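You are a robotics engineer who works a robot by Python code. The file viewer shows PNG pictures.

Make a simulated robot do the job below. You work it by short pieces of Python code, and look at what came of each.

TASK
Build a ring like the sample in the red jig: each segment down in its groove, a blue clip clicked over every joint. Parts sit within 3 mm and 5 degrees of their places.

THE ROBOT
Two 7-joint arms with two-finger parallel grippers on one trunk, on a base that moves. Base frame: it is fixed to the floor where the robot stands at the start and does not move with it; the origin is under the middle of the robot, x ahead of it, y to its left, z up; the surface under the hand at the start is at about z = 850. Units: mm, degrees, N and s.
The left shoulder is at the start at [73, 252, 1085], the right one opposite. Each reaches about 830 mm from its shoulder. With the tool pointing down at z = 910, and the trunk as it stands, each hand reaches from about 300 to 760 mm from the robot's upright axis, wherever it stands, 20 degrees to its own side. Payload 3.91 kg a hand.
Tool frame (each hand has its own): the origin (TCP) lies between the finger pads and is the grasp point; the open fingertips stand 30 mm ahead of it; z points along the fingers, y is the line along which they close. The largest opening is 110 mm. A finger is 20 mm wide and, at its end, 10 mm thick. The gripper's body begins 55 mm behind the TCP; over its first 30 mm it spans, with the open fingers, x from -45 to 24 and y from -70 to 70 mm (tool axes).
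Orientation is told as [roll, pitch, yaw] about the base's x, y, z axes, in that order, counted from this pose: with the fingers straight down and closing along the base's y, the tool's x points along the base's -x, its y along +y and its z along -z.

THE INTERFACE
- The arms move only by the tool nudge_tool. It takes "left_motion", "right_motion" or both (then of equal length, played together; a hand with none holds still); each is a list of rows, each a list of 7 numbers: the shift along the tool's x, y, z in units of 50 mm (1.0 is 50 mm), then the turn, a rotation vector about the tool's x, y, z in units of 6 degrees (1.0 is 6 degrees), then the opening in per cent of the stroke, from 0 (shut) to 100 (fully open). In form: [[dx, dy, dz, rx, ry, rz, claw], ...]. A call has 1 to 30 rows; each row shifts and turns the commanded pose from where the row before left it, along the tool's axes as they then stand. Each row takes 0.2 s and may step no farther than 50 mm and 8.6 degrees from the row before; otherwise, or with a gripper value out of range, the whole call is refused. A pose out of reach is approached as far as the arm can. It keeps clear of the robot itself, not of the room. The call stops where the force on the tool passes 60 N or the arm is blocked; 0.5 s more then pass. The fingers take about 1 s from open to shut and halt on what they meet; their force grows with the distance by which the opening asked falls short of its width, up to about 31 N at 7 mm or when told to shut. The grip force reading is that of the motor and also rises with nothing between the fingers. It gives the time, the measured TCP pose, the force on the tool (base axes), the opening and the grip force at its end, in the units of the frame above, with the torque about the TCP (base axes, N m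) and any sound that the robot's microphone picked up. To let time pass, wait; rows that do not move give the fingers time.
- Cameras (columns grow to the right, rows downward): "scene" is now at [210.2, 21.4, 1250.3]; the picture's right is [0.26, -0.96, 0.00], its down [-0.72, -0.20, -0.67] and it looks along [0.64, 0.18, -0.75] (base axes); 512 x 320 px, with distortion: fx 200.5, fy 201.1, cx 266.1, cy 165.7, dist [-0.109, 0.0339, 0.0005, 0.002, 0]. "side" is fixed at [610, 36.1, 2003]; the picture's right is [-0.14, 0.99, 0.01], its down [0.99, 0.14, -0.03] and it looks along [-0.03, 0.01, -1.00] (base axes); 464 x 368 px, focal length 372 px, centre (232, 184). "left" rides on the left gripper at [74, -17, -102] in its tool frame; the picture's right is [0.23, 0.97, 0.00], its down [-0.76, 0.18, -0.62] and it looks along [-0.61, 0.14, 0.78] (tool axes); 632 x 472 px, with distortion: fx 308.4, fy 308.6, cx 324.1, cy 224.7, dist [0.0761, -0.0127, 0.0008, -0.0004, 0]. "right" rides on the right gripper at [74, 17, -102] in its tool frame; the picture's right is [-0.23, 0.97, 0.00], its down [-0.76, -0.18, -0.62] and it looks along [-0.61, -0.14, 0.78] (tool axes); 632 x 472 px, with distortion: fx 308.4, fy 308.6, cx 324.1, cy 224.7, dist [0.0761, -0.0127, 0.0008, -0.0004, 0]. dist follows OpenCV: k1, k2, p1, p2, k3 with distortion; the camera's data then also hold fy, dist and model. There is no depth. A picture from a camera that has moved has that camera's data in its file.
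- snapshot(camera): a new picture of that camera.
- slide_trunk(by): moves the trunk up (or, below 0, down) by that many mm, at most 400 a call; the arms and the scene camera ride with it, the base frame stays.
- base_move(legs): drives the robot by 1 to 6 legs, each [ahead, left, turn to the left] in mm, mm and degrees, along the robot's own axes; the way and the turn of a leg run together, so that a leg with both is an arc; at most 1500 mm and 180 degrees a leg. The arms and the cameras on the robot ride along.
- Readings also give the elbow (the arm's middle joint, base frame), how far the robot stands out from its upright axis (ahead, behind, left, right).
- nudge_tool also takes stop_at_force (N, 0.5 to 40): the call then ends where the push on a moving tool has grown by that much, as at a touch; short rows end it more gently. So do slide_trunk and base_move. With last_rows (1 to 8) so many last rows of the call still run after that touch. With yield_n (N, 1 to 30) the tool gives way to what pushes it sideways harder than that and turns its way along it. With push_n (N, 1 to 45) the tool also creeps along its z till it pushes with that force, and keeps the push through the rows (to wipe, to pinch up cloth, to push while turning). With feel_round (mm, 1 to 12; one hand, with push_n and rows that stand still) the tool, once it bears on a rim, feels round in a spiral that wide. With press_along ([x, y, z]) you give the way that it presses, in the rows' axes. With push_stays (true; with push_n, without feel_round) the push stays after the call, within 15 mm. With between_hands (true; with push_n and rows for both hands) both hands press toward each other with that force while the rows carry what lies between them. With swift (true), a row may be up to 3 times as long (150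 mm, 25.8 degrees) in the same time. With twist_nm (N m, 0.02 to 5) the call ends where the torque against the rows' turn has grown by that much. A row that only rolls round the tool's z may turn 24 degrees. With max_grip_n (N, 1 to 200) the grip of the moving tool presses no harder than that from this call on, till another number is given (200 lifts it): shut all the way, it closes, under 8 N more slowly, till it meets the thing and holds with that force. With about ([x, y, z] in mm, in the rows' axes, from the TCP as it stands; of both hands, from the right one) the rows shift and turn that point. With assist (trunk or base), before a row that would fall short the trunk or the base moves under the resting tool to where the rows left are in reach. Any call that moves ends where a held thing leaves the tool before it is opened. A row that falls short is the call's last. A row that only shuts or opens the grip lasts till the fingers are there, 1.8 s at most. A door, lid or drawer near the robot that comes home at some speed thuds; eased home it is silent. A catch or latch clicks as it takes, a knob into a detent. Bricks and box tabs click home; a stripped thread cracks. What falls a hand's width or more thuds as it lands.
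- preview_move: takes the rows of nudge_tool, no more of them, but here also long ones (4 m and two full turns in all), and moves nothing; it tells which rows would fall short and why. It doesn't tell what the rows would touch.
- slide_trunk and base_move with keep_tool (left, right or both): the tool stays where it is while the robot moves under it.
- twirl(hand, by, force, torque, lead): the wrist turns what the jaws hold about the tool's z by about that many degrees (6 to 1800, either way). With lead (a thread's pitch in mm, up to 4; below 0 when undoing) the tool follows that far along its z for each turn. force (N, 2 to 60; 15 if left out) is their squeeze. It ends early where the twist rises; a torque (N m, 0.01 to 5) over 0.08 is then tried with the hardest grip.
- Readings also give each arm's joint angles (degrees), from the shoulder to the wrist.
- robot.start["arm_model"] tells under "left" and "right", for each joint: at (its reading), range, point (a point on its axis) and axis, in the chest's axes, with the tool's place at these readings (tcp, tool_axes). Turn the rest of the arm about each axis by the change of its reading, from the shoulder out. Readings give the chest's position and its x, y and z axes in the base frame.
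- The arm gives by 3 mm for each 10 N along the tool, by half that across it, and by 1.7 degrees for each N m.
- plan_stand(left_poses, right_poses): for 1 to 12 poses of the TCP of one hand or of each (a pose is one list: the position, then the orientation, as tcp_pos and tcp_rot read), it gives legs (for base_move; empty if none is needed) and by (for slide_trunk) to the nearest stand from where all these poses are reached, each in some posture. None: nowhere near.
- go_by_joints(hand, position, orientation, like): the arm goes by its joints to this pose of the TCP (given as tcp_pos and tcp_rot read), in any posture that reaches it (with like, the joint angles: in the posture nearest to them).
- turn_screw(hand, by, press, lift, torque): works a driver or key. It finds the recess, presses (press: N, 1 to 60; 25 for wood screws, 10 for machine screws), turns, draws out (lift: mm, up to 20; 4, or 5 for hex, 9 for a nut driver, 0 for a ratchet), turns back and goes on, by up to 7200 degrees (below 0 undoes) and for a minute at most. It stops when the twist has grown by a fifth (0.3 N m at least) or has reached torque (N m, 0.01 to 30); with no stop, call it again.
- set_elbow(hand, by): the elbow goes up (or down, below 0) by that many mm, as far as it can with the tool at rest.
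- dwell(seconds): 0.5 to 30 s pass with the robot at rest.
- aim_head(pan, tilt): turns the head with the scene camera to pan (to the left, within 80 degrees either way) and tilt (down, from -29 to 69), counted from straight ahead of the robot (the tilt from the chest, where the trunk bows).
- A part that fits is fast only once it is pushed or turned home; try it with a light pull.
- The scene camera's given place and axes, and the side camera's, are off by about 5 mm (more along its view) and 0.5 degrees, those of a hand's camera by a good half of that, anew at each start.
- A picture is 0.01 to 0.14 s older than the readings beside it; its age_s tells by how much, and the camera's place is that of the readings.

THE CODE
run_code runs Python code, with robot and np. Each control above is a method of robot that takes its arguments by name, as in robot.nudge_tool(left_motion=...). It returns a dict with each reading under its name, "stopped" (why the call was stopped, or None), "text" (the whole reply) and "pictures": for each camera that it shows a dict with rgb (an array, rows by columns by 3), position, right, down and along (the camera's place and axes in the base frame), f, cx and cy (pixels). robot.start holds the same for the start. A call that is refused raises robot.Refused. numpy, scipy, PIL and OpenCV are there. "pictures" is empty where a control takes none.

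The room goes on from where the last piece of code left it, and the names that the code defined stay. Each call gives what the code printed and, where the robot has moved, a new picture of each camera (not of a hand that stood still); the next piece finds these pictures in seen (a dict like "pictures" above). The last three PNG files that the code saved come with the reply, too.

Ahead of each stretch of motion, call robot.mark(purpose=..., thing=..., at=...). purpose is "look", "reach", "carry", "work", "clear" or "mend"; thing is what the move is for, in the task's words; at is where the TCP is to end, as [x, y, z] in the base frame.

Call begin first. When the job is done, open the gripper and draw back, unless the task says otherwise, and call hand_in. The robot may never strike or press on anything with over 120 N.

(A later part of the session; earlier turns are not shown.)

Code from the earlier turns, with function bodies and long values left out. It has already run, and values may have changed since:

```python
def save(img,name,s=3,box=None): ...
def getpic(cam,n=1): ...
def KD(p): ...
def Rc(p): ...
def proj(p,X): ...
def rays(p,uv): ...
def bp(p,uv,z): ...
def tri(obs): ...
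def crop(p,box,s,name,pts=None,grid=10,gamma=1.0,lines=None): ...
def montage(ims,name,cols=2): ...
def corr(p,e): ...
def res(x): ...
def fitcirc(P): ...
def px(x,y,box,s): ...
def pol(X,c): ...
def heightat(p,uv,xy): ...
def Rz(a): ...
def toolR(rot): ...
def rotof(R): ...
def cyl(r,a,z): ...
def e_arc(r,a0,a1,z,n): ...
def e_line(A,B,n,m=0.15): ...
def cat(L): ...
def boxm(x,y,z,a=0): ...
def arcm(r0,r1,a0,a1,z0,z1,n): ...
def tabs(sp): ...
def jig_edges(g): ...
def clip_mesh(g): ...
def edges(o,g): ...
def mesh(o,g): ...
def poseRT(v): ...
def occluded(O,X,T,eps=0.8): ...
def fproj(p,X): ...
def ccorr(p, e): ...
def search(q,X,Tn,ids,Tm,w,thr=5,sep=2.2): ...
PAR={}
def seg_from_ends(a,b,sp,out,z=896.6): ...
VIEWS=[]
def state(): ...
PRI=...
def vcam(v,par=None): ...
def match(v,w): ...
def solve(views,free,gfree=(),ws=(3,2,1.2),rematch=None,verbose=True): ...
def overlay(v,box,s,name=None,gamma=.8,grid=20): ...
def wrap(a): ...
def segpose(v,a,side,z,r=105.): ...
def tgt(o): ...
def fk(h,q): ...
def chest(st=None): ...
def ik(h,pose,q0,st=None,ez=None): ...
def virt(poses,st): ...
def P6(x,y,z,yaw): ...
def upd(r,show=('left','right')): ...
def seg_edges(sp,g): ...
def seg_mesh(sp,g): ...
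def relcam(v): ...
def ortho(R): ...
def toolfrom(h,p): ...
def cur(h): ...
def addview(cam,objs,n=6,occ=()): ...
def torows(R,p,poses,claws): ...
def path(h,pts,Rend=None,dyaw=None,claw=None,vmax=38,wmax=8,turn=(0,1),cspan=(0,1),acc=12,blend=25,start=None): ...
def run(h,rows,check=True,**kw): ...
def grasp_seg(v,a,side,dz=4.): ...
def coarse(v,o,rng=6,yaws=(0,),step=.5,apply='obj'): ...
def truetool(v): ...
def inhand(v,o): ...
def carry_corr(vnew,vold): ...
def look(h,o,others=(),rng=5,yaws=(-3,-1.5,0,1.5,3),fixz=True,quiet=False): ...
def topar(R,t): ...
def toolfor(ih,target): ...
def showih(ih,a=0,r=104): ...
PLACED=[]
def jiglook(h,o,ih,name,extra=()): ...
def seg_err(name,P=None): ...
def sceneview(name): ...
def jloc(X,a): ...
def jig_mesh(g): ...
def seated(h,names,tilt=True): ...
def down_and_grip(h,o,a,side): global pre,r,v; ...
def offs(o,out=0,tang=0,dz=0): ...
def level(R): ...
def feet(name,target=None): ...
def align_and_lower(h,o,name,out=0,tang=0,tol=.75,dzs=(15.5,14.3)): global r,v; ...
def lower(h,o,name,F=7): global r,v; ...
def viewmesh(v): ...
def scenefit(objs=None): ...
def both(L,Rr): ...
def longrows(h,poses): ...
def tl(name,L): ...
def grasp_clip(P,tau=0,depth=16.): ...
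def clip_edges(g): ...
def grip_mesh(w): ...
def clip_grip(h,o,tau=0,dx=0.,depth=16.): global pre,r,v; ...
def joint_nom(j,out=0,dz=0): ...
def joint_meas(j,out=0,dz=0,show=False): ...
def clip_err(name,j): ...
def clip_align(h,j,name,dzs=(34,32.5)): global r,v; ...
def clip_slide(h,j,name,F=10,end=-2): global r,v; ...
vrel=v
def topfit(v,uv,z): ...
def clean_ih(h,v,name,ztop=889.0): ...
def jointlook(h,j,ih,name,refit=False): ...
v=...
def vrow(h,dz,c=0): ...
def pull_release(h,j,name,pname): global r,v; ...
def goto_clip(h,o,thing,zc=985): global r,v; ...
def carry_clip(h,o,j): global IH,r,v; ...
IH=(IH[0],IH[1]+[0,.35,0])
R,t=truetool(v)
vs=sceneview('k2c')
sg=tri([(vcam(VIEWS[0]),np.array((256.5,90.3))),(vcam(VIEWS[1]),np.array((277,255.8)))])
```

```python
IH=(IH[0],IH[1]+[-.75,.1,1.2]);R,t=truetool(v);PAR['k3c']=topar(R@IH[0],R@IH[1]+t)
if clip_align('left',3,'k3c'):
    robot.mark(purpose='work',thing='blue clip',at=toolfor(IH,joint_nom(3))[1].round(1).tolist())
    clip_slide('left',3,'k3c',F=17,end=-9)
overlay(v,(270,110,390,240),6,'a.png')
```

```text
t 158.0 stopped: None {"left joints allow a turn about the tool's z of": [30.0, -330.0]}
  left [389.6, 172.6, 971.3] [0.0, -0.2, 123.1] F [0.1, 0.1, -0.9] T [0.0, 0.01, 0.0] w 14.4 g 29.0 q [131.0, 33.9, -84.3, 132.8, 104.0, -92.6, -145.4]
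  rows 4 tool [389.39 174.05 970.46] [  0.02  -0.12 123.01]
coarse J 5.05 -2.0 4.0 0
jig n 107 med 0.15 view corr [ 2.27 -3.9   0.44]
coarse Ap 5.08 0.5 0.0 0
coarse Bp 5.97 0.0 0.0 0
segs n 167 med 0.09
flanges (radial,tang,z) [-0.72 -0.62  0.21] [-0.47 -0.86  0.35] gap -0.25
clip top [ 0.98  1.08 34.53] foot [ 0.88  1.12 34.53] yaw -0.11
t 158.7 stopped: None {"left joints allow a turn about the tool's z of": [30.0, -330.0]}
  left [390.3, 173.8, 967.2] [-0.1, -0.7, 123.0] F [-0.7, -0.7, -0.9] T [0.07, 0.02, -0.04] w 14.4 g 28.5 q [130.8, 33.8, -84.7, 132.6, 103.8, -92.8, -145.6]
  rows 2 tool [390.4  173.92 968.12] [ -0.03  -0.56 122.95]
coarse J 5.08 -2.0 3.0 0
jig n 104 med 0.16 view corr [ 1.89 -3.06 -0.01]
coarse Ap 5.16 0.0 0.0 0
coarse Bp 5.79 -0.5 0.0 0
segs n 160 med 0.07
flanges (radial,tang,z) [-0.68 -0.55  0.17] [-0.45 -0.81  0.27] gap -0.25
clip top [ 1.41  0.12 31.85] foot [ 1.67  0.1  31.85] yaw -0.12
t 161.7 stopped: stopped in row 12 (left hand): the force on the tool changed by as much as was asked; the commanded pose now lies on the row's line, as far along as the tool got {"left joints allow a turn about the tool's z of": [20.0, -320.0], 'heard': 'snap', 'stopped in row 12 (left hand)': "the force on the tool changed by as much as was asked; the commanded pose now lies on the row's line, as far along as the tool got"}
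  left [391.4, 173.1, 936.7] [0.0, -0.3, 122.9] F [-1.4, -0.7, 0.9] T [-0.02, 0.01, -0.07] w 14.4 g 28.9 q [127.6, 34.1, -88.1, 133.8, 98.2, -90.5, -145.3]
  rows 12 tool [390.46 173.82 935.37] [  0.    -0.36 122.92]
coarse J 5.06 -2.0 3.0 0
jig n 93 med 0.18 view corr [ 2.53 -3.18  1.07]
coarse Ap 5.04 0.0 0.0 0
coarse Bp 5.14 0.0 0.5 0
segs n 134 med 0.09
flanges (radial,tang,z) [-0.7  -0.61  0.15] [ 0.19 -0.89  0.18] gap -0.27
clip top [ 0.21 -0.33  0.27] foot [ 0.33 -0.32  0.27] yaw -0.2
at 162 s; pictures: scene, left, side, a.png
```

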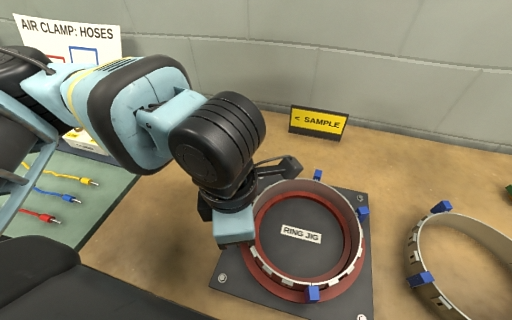

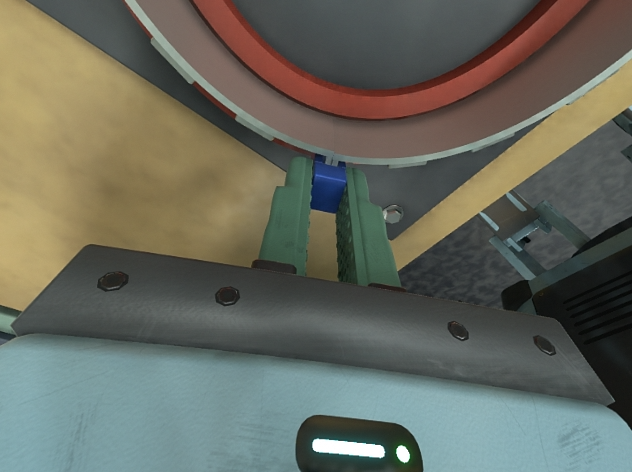

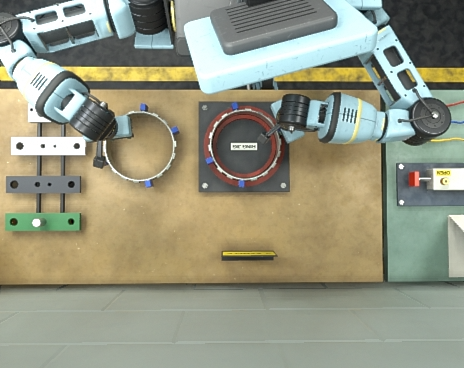

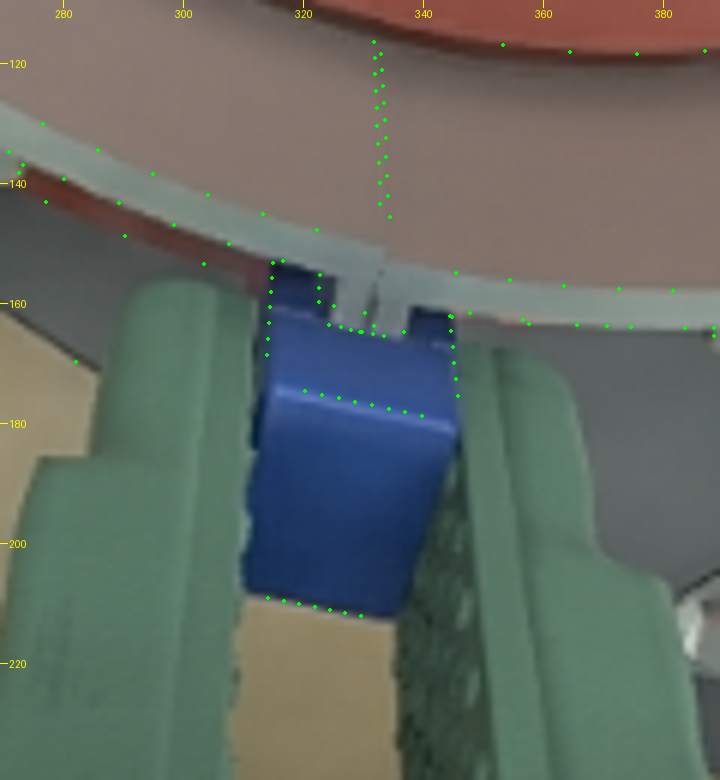

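```python
if pull_release('left',3,'k3c','k3p'):
    p0=cur('left')[1];park=np.array([460,340,1020.])
    robot.mark(purpose='clear',thing='finished ring',at=park.tolist())
    r=run('left',path('left',[np.r_[p0[:2],1000],park],toolR([0,0,150]),claw=100,turn=(.2,1),cspan=(.15,.9),blend=22))
    vs=scenefit()
    ks={'k1p':0,'k2p':1,'k4p':2,'k3p':3}
    vd=addview('side',list(ks),occ=['J']+PLACED);vd['fixed']=True
    segs=vs['objs'][1:];vs['objs']=list(ks);vs['occ']=['J']+segs
    for k,j in ks.items(): PAR[k]=joint_meas(j);PRI[k]=(PAR[k].copy(),[3,3,3,5])
    solve([vs,vd],list(ks),ws=(2,1.5))
    for k,j in ks.items():
        N=joint_nom(j);print(k,'radial,tang,z',Rz(N[3]).T@(PAR[k][:3]-N[:3]),'yaw',wrap(PAR[k][3]-N[3]))
    vs['objs']=['J']+segs+list(ks)
    overlay(vs,(225,160,385,315),8,'a.png');crop(vs['p'],(210,150,512,320),5,'b.png',gamma=.8,grid=0)
    montage([crop(VIEWS[8]['p'],(0,80,464,290),3,None,grid=0),crop(vd['p'],(0,80,464,290),3,None,grid=0)],'c.png',1)
```

```text
t 162.8 stopped: None {'left_mean force': [-1.01, -2.16, -4.79], 'right_mean force': [-0.02, 0.26, -0.23], "left joints allow a turn about the tool's z of": [20.0, -330.0]}
  left [390.8, 172.8, 938.7] [-0.3, -0.6, 122.9] F [-1.1, -2.1, -3.9] T [0.15, -0.05, -0.01] w 14.4 g 28.9 q [127.9, 33.7, -88.0, 133.8, 98.4, -90.8, -144.9]
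  rows 5 tool [391.24 172.52 937.32] [ -0.29  -0.39 122.95]
pull -4.79 picture change 5.4217405 None
t 164.3 stopped: None {'left_mean force': [0.2, -0.37, 0.39], 'right_mean force': [-0.01, 0.12, 0.04], "left joints allow a turn about the tool's z of": [20.0, -320.0]}
  left [389.9, 174.5, 934.7] [-0.3, -0.5, 123.0] F [-0.6, 1.2, 0.2] T [-0.02, 0.01, 0.0] w 37.1 g 0.1 q [127.5, 33.9, -88.3, 134.0, 97.9, -90.7, -144.8]
  rows 5 tool [389.98 174.48 934.59] [ -0.25  -0.51 122.93]
coarse J 4.95 -2.5 3.0 0
jig n 88 med 0.21 view corr [ 2.68 -3.47  0.98]
coarse Ap 5.01 0.0 0.0 0
coarse Bp 5.11 -0.5 0.0 0
segs n 145 med 0.12
flanges (radial,tang,z) [-0.68 -0.55  0.14] [ 0.5  -1.16  0.23] gap -0.61
clip n 59 med 0.23 (array([ 0.97,  0.28, 14.57]), array([0.01, 0.04, 0.15]))
clip top [ 0.36 -0.26  0.15] foot [ 0.64 -0.42  0.16] yaw -0.09
t 166.8 stopped: None {"left joints allow a turn about the tool's z of": [20.0, -330.0]}
  left [460.4, 338.6, 1022.4] [0.2, -0.2, 150.3] F [0.3, -0.8, -0.8] T [-0.05, 0.0, -0.03] w 109.5 g 0.1 q [134.2, 56.9, -82.8, 118.1, 105.7, -102.7, -154.3]
  rows 10 tool [ 460.65  338.8  1023.18] [  0.05  -0.28 150.2 ]
scene jig n 344 med 0.12
Ds [ 455.73   72.47  909.74 -107.03   -0.      0.  ] 66 med 0.09
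  foot at -50.0 radial,tangential,z [-0.3  -0.59 -0.  ]
  foot at 0 radial,tangential,z [-0.38 -0.28 -0.  ]
  foot at 50.0 radial,tangential,z [-0.18 -0.02 -0.  ]
Cs [455.04  71.68 909.74 -26.9   -0.    -0.  ] 16 med 0.09
  foot at -30.0 radial,tangential,z [ 0.1  -0.79  0.  ]
  foot at 0 radial,tangential,z [-0.25 -0.75  0.  ]
  foot at 30.0 radial,tangential,z [-0.53 -0.55  0.  ]
As [456.35  72.42 909.74  62.87   0.    -0.  ] 21 med 0.09
  foot at -60.0 radial,tangential,z [ 0.82 -0.29  0.  ]
  foot at 0 radial,tangential,z [ 0.63 -1.13  0.  ]
  foot at 60.0 radial,tangential,z [-0.2  -1.38  0.  ]
Bs [456.14  72.39 909.74 162.8   -0.    -0.  ] 30 med 0.09
  foot at -40.0 radial,tangential,z [-0.11 -1.3   0.  ]
  foot at 0 radial,tangential,z [-0.5  -1.08  0.  ]
  foot at 40.0 radial,tangential,z [-0.65 -0.66  0.  ]
k1p [571.57  78.36 921.03   3.16] +- [0.62 0.39 0.9  2.95]
k2p [517.47 -23.69 922.12 -56.79] +- [0.57 0.34 0.91 2.5 ]
k4p [ 349.36   27.41  922.93 -152.66] +- [0.38 0.28 1.64 2.02]
k3p [393.07 169.22 921.91 123.26] +- [0.45 0.47 1.29 2.91]
view 86 scene [-0.09 -0.1  -0.16  0.01  0.01 -0.01] {'k1p': 35, 'k2p': 57, 'k4p': 74, 'k3p': 40} med 0.12
view 87 side [0. 0. 0. 0. 0. 0.] {'k1p': 32, 'k2p': 32, 'k4p': 29, 'k3p': 22} med 0.17
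k1p radial,tang,z [ 0.69 -0.21  0.32] yaw -0.014159512413073116
k2p radial,tang,z [-1.41 -0.6   1.42] yaw 0.03422431234037049
k4p radial,tang,z [-0.29 -0.68  2.23] yaw 4.1689287111710485
k3p radial,tang,z [-0.06 -0.84  1.21] yaw 0.08672073191905838
at 167 s; pictures: scene, left, side, a.png, b.png, c.png
```

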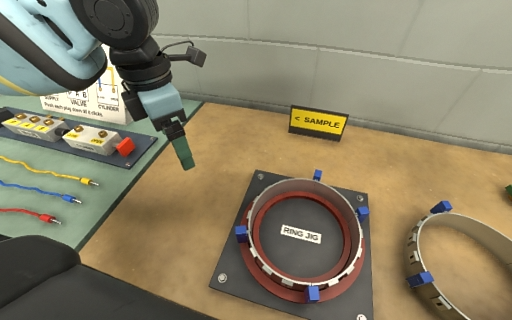

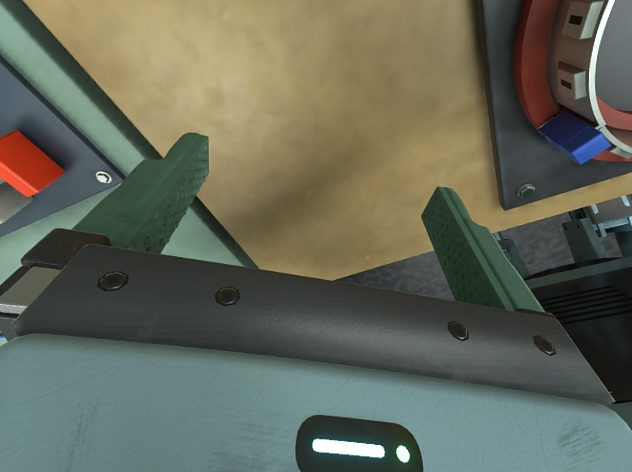

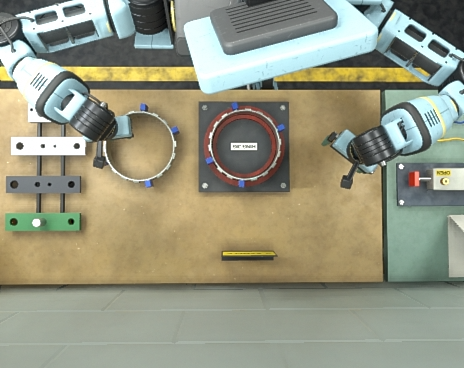

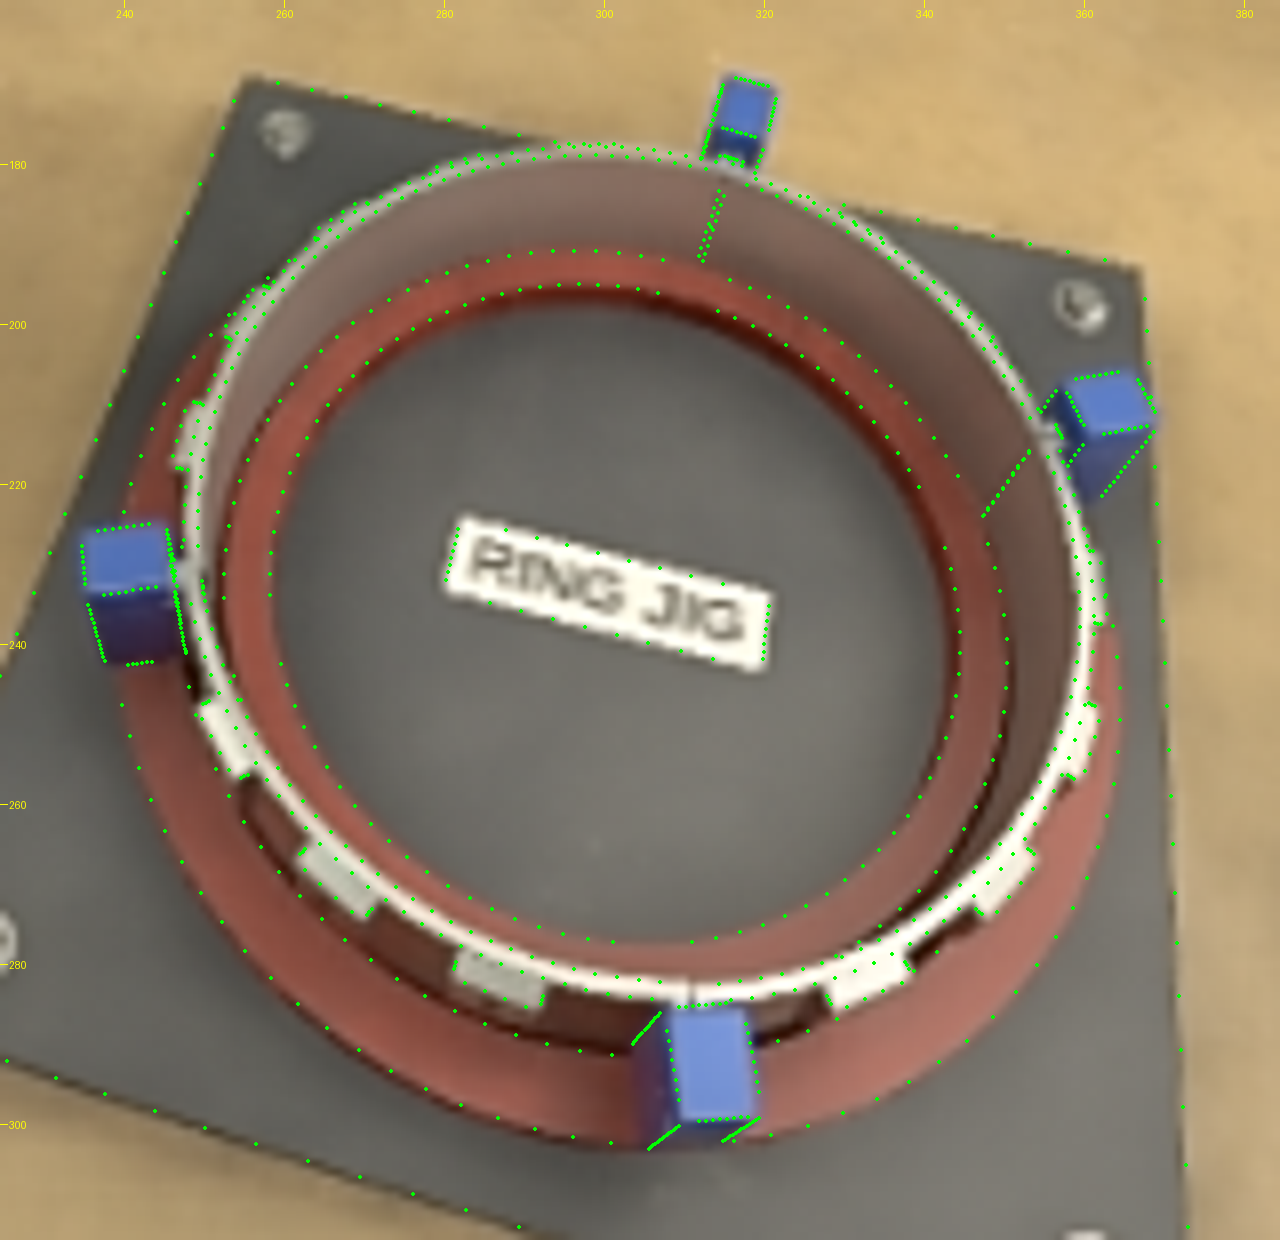

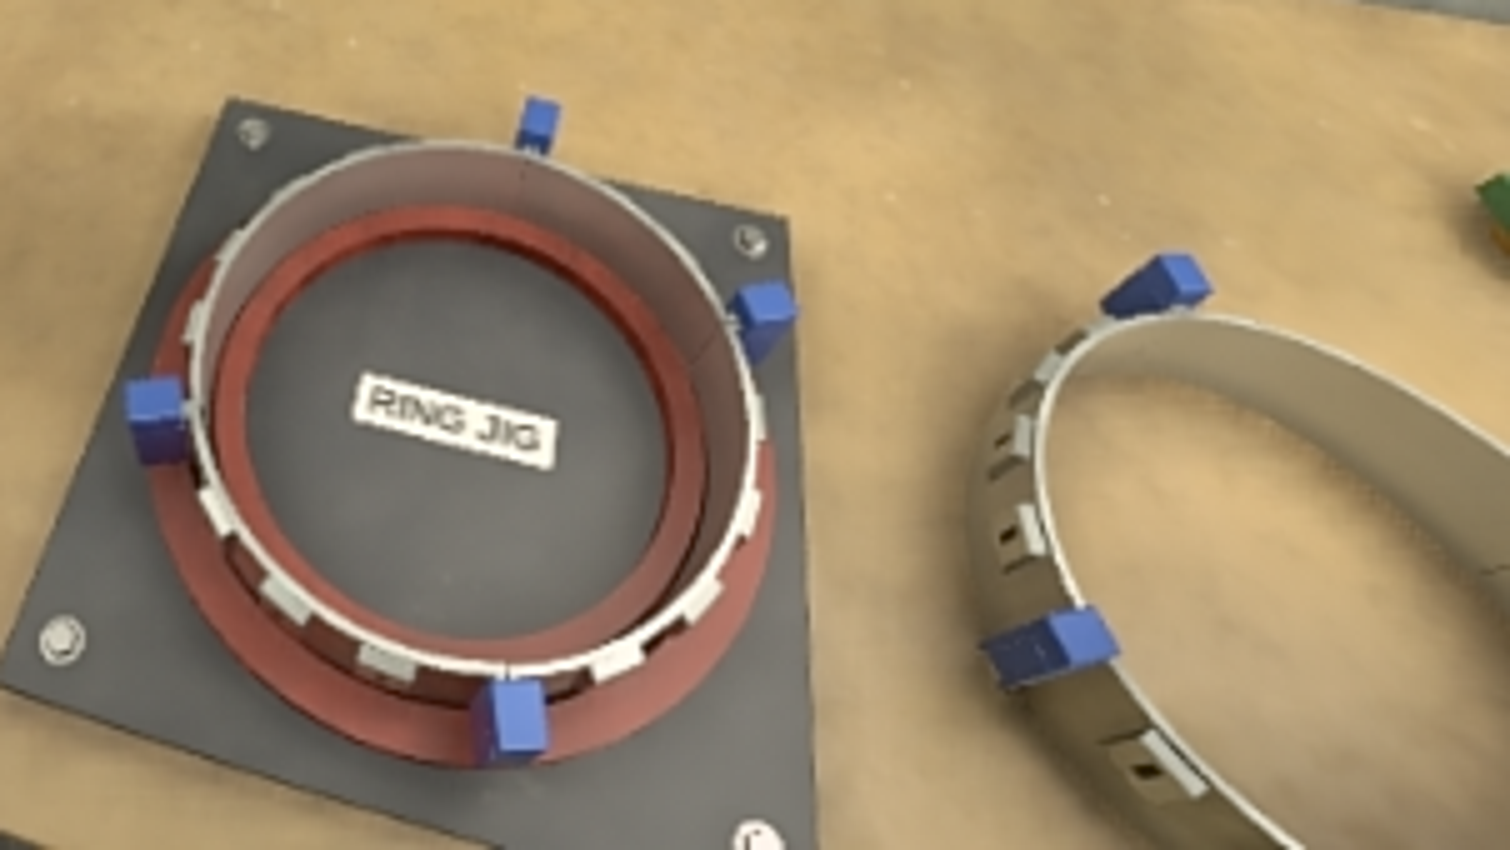

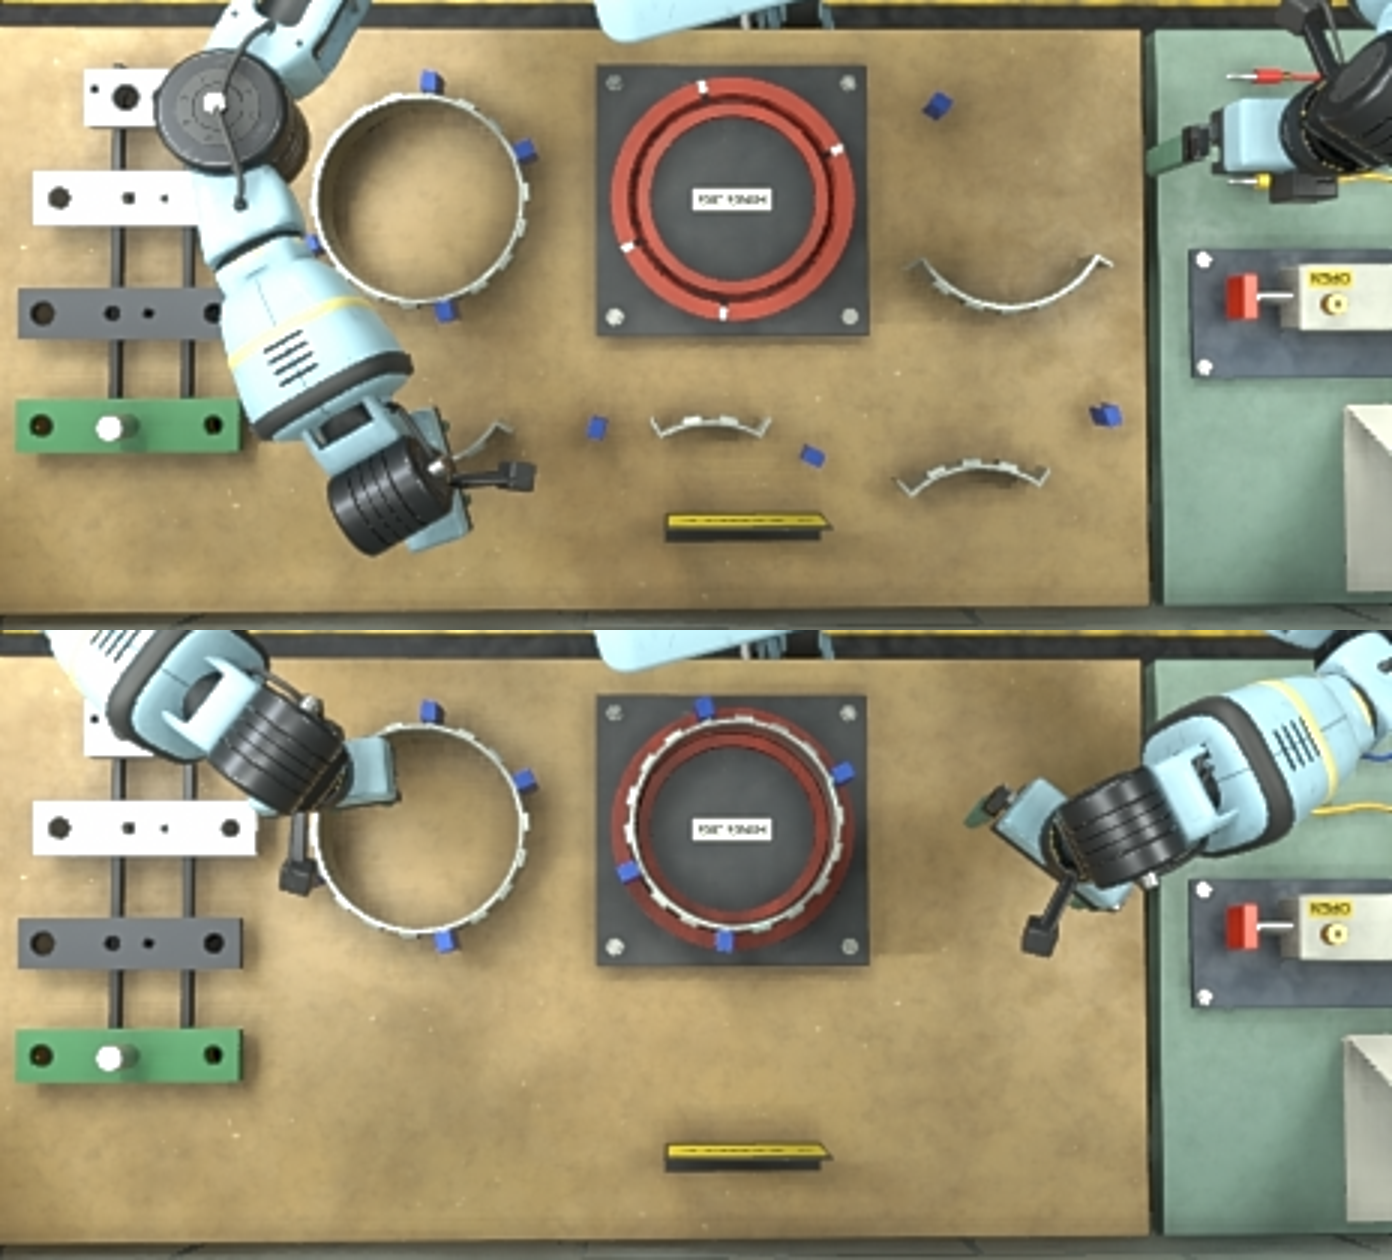

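```python
for k,j in ks.items(): PAR[k]=joint_meas(j);PRI[k]=(PAR[k].copy(),[3,3,3,5])
segs=['Ap','Bp','Cp','Dp'];V=[]
for h in('right','left'):
    w=addview(h,['J'],occ=PLACED);coarse(w,'J',rng=6,apply='view');solve([w],[],ws=(4,2.5,1.5),verbose=False);w['fixed']=True;w['objs']=segs+list(ks);w['occ']=['J'];V.append(w)
vs['objs']=segs+list(ks);vs['occ']=['J'];vd['objs']=segs+list(ks)
for n in segs: PAR[n]=PAR[n[0]+'s'].copy();PRI[n]=(np.r_[tgt(n[0]),0,0],[1.5,1.5,2,1,.5,.5])
vrel['objs']=['k4p'];vrel['occ']=['J']+segs
solve(V+[vs,vd,vrel],segs+list(ks),ws=(3,2,1.5))
for n in segs: print(n,feet(n).round(1).tolist())
for k,j in ks.items():
    N=joint_nom(j);print(k,'radial,tang,z',Rz(N[3]).T@(PAR[k][:3]-N[:3]),'yaw',round(wrap(PAR[k][3]-N[3]),1))
for w in V: w['objs']=['J']+w['objs']
montage([overlay(V[0],(0,130,110,290),6),overlay(V[1],(510,30,632,190),6)],'a.png')
```

```text
coarse J 4.69 -2.5 1.0 0
coarse J 4.35 -2.0 2.0 0
Ap [456.5   71.91 910.87  63.13   0.08  -0.09] +- [0.35 0.27 0.88 0.19 0.35 0.41]
Bp [456.02  72.88 910.8  163.13  -0.05  -0.06] +- [0.33 0.35 0.88 0.26 0.48 0.46]
Cp [455.14  71.74 909.82 -26.72  -0.06  -0.  ] +- [1.29 1.12 1.9  0.65 0.49 0.49]
Dp [ 455.46   72.41  910.34 -107.11   -0.1    -0.05] +- [0.36 0.3  0.83 0.22 0.42 0.43]
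k1p [571.56  78.34 920.99   3.29] +- [0.62 0.4  0.91 3.12]
k2p [517.47 -23.69 922.13 -56.8 ] +- [0.57 0.34 0.91 2.51]
k4p [ 349.25   27.64  922.47 -158.09] +- [0.14 0.07 0.24 0.49]
k3p [392.8  169.42 922.39 122.9 ] +- [0.18 0.18 0.27 0.61]
view 88 right [-0.45 -1.39  0.48  0.01  0.01  0.1 ] {'Ap': 0, 'Bp': 0, 'Cp': 0, 'Dp': 11, 'k1p': 0, 'k2p': 0, 'k4p': 7, 'k3p': 0} med 0.22
view 89 left [ 0.4  -1.58 -2.18  0.08  0.02  0.04] {'Ap': 52, 'Bp': 20, 'Cp': 0, 'Dp': 0, 'k1p': 0, 'k2p': 0, 'k4p': 0, 'k3p': 68} med 0.17
view 86 scene [-0.09 -0.1  -0.16  0.01  0.01 -0.01] {'Ap': 32, 'Bp': 31, 'Cp': 17, 'Dp': 66, 'k1p': 31, 'k2p': 57, 'k4p': 74, 'k3p': 38} med 0.14
view 87 side [0. 0. 0. 0. 0. 0.] {'Ap': 40, 'Bp': 38, 'Cp': 12, 'Dp': 34, 'k1p': 32, 'k2p': 32, 'k4p': 21, 'k3p': 22} med 0.16
view 59 right [ 0.59 -1.97 -1.86 -0.05  0.08  0.07] {'k4p': 49} med 0.24
Ap [[0.9, -0.3, 1.1], [0.3, -1.0, 1.3], [-0.6, -0.8, 1.3]]
Bp [[0.4, -0.9, 1.2], [-0.2, -1.0, 1.2], [-0.7, -0.6, 1.1]]
Cp [[0.1, -0.4, 0.1], [-0.2, -0.4, 0.1], [-0.4, -0.2, 0.0]]
Dp [[0.1, -0.8, 0.8], [-0.2, -0.8, 0.7], [-0.3, -0.5, 0.5]]
k1p radial,tang,z [ 0.68 -0.22  0.29] yaw 0.1
k2p radial,tang,z [-1.41 -0.6   1.42] yaw 0.0
k4p radial,tang,z [-0.27 -0.93  1.77] yaw -1.3
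k3p radial,tang,z [ 0.26 -0.72  1.69] yaw -0.3
at 167 s; pictures: a.png
```

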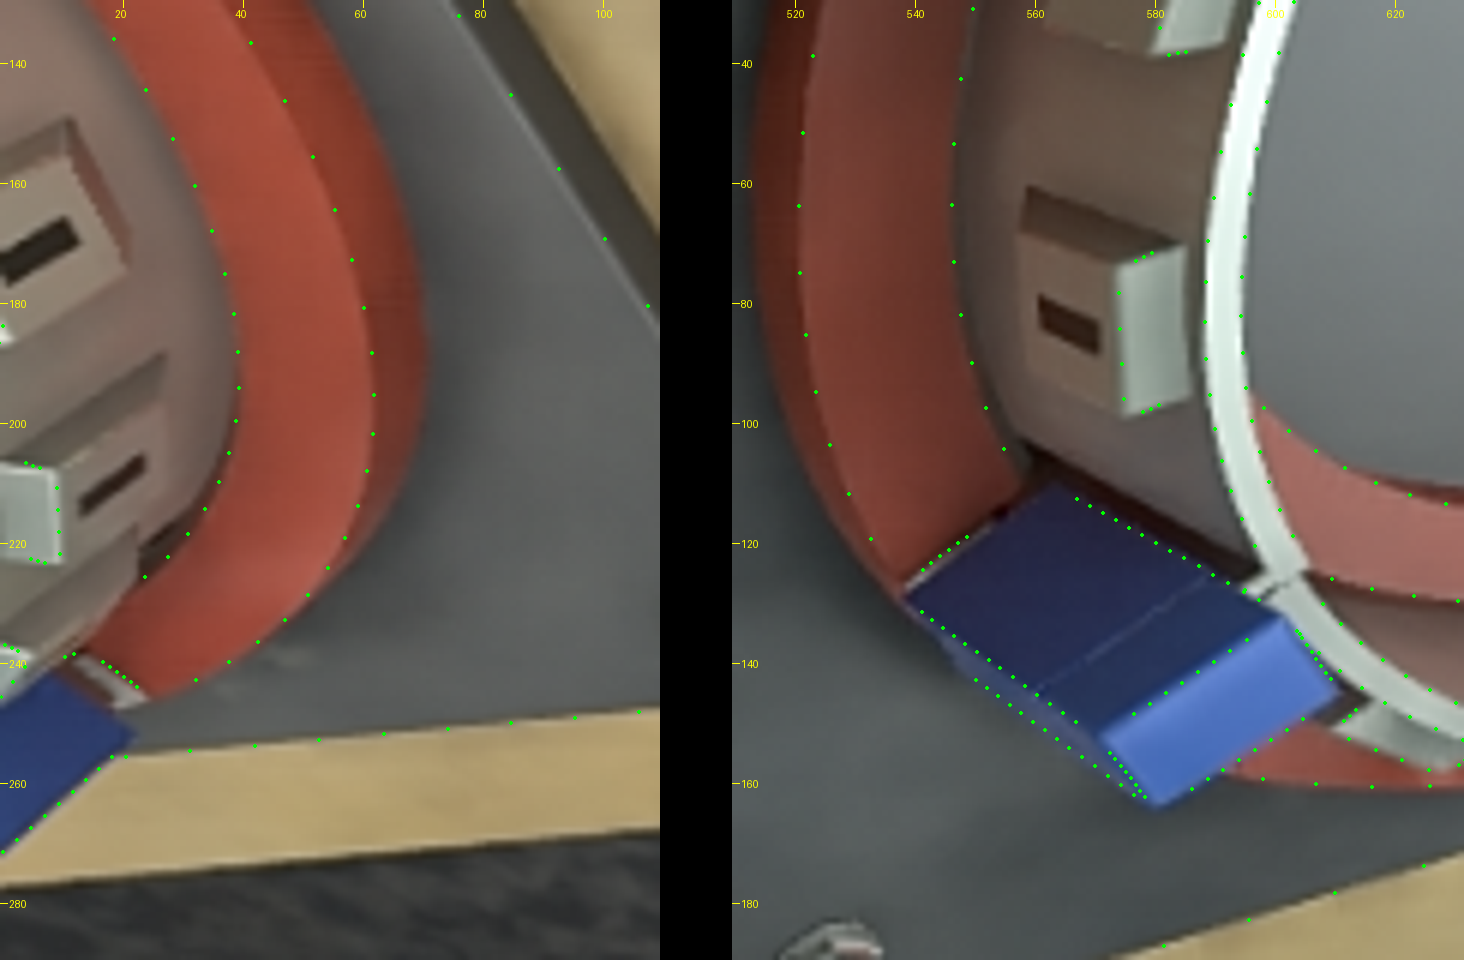

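Request:
hand_in()

```text
Handed in.
```

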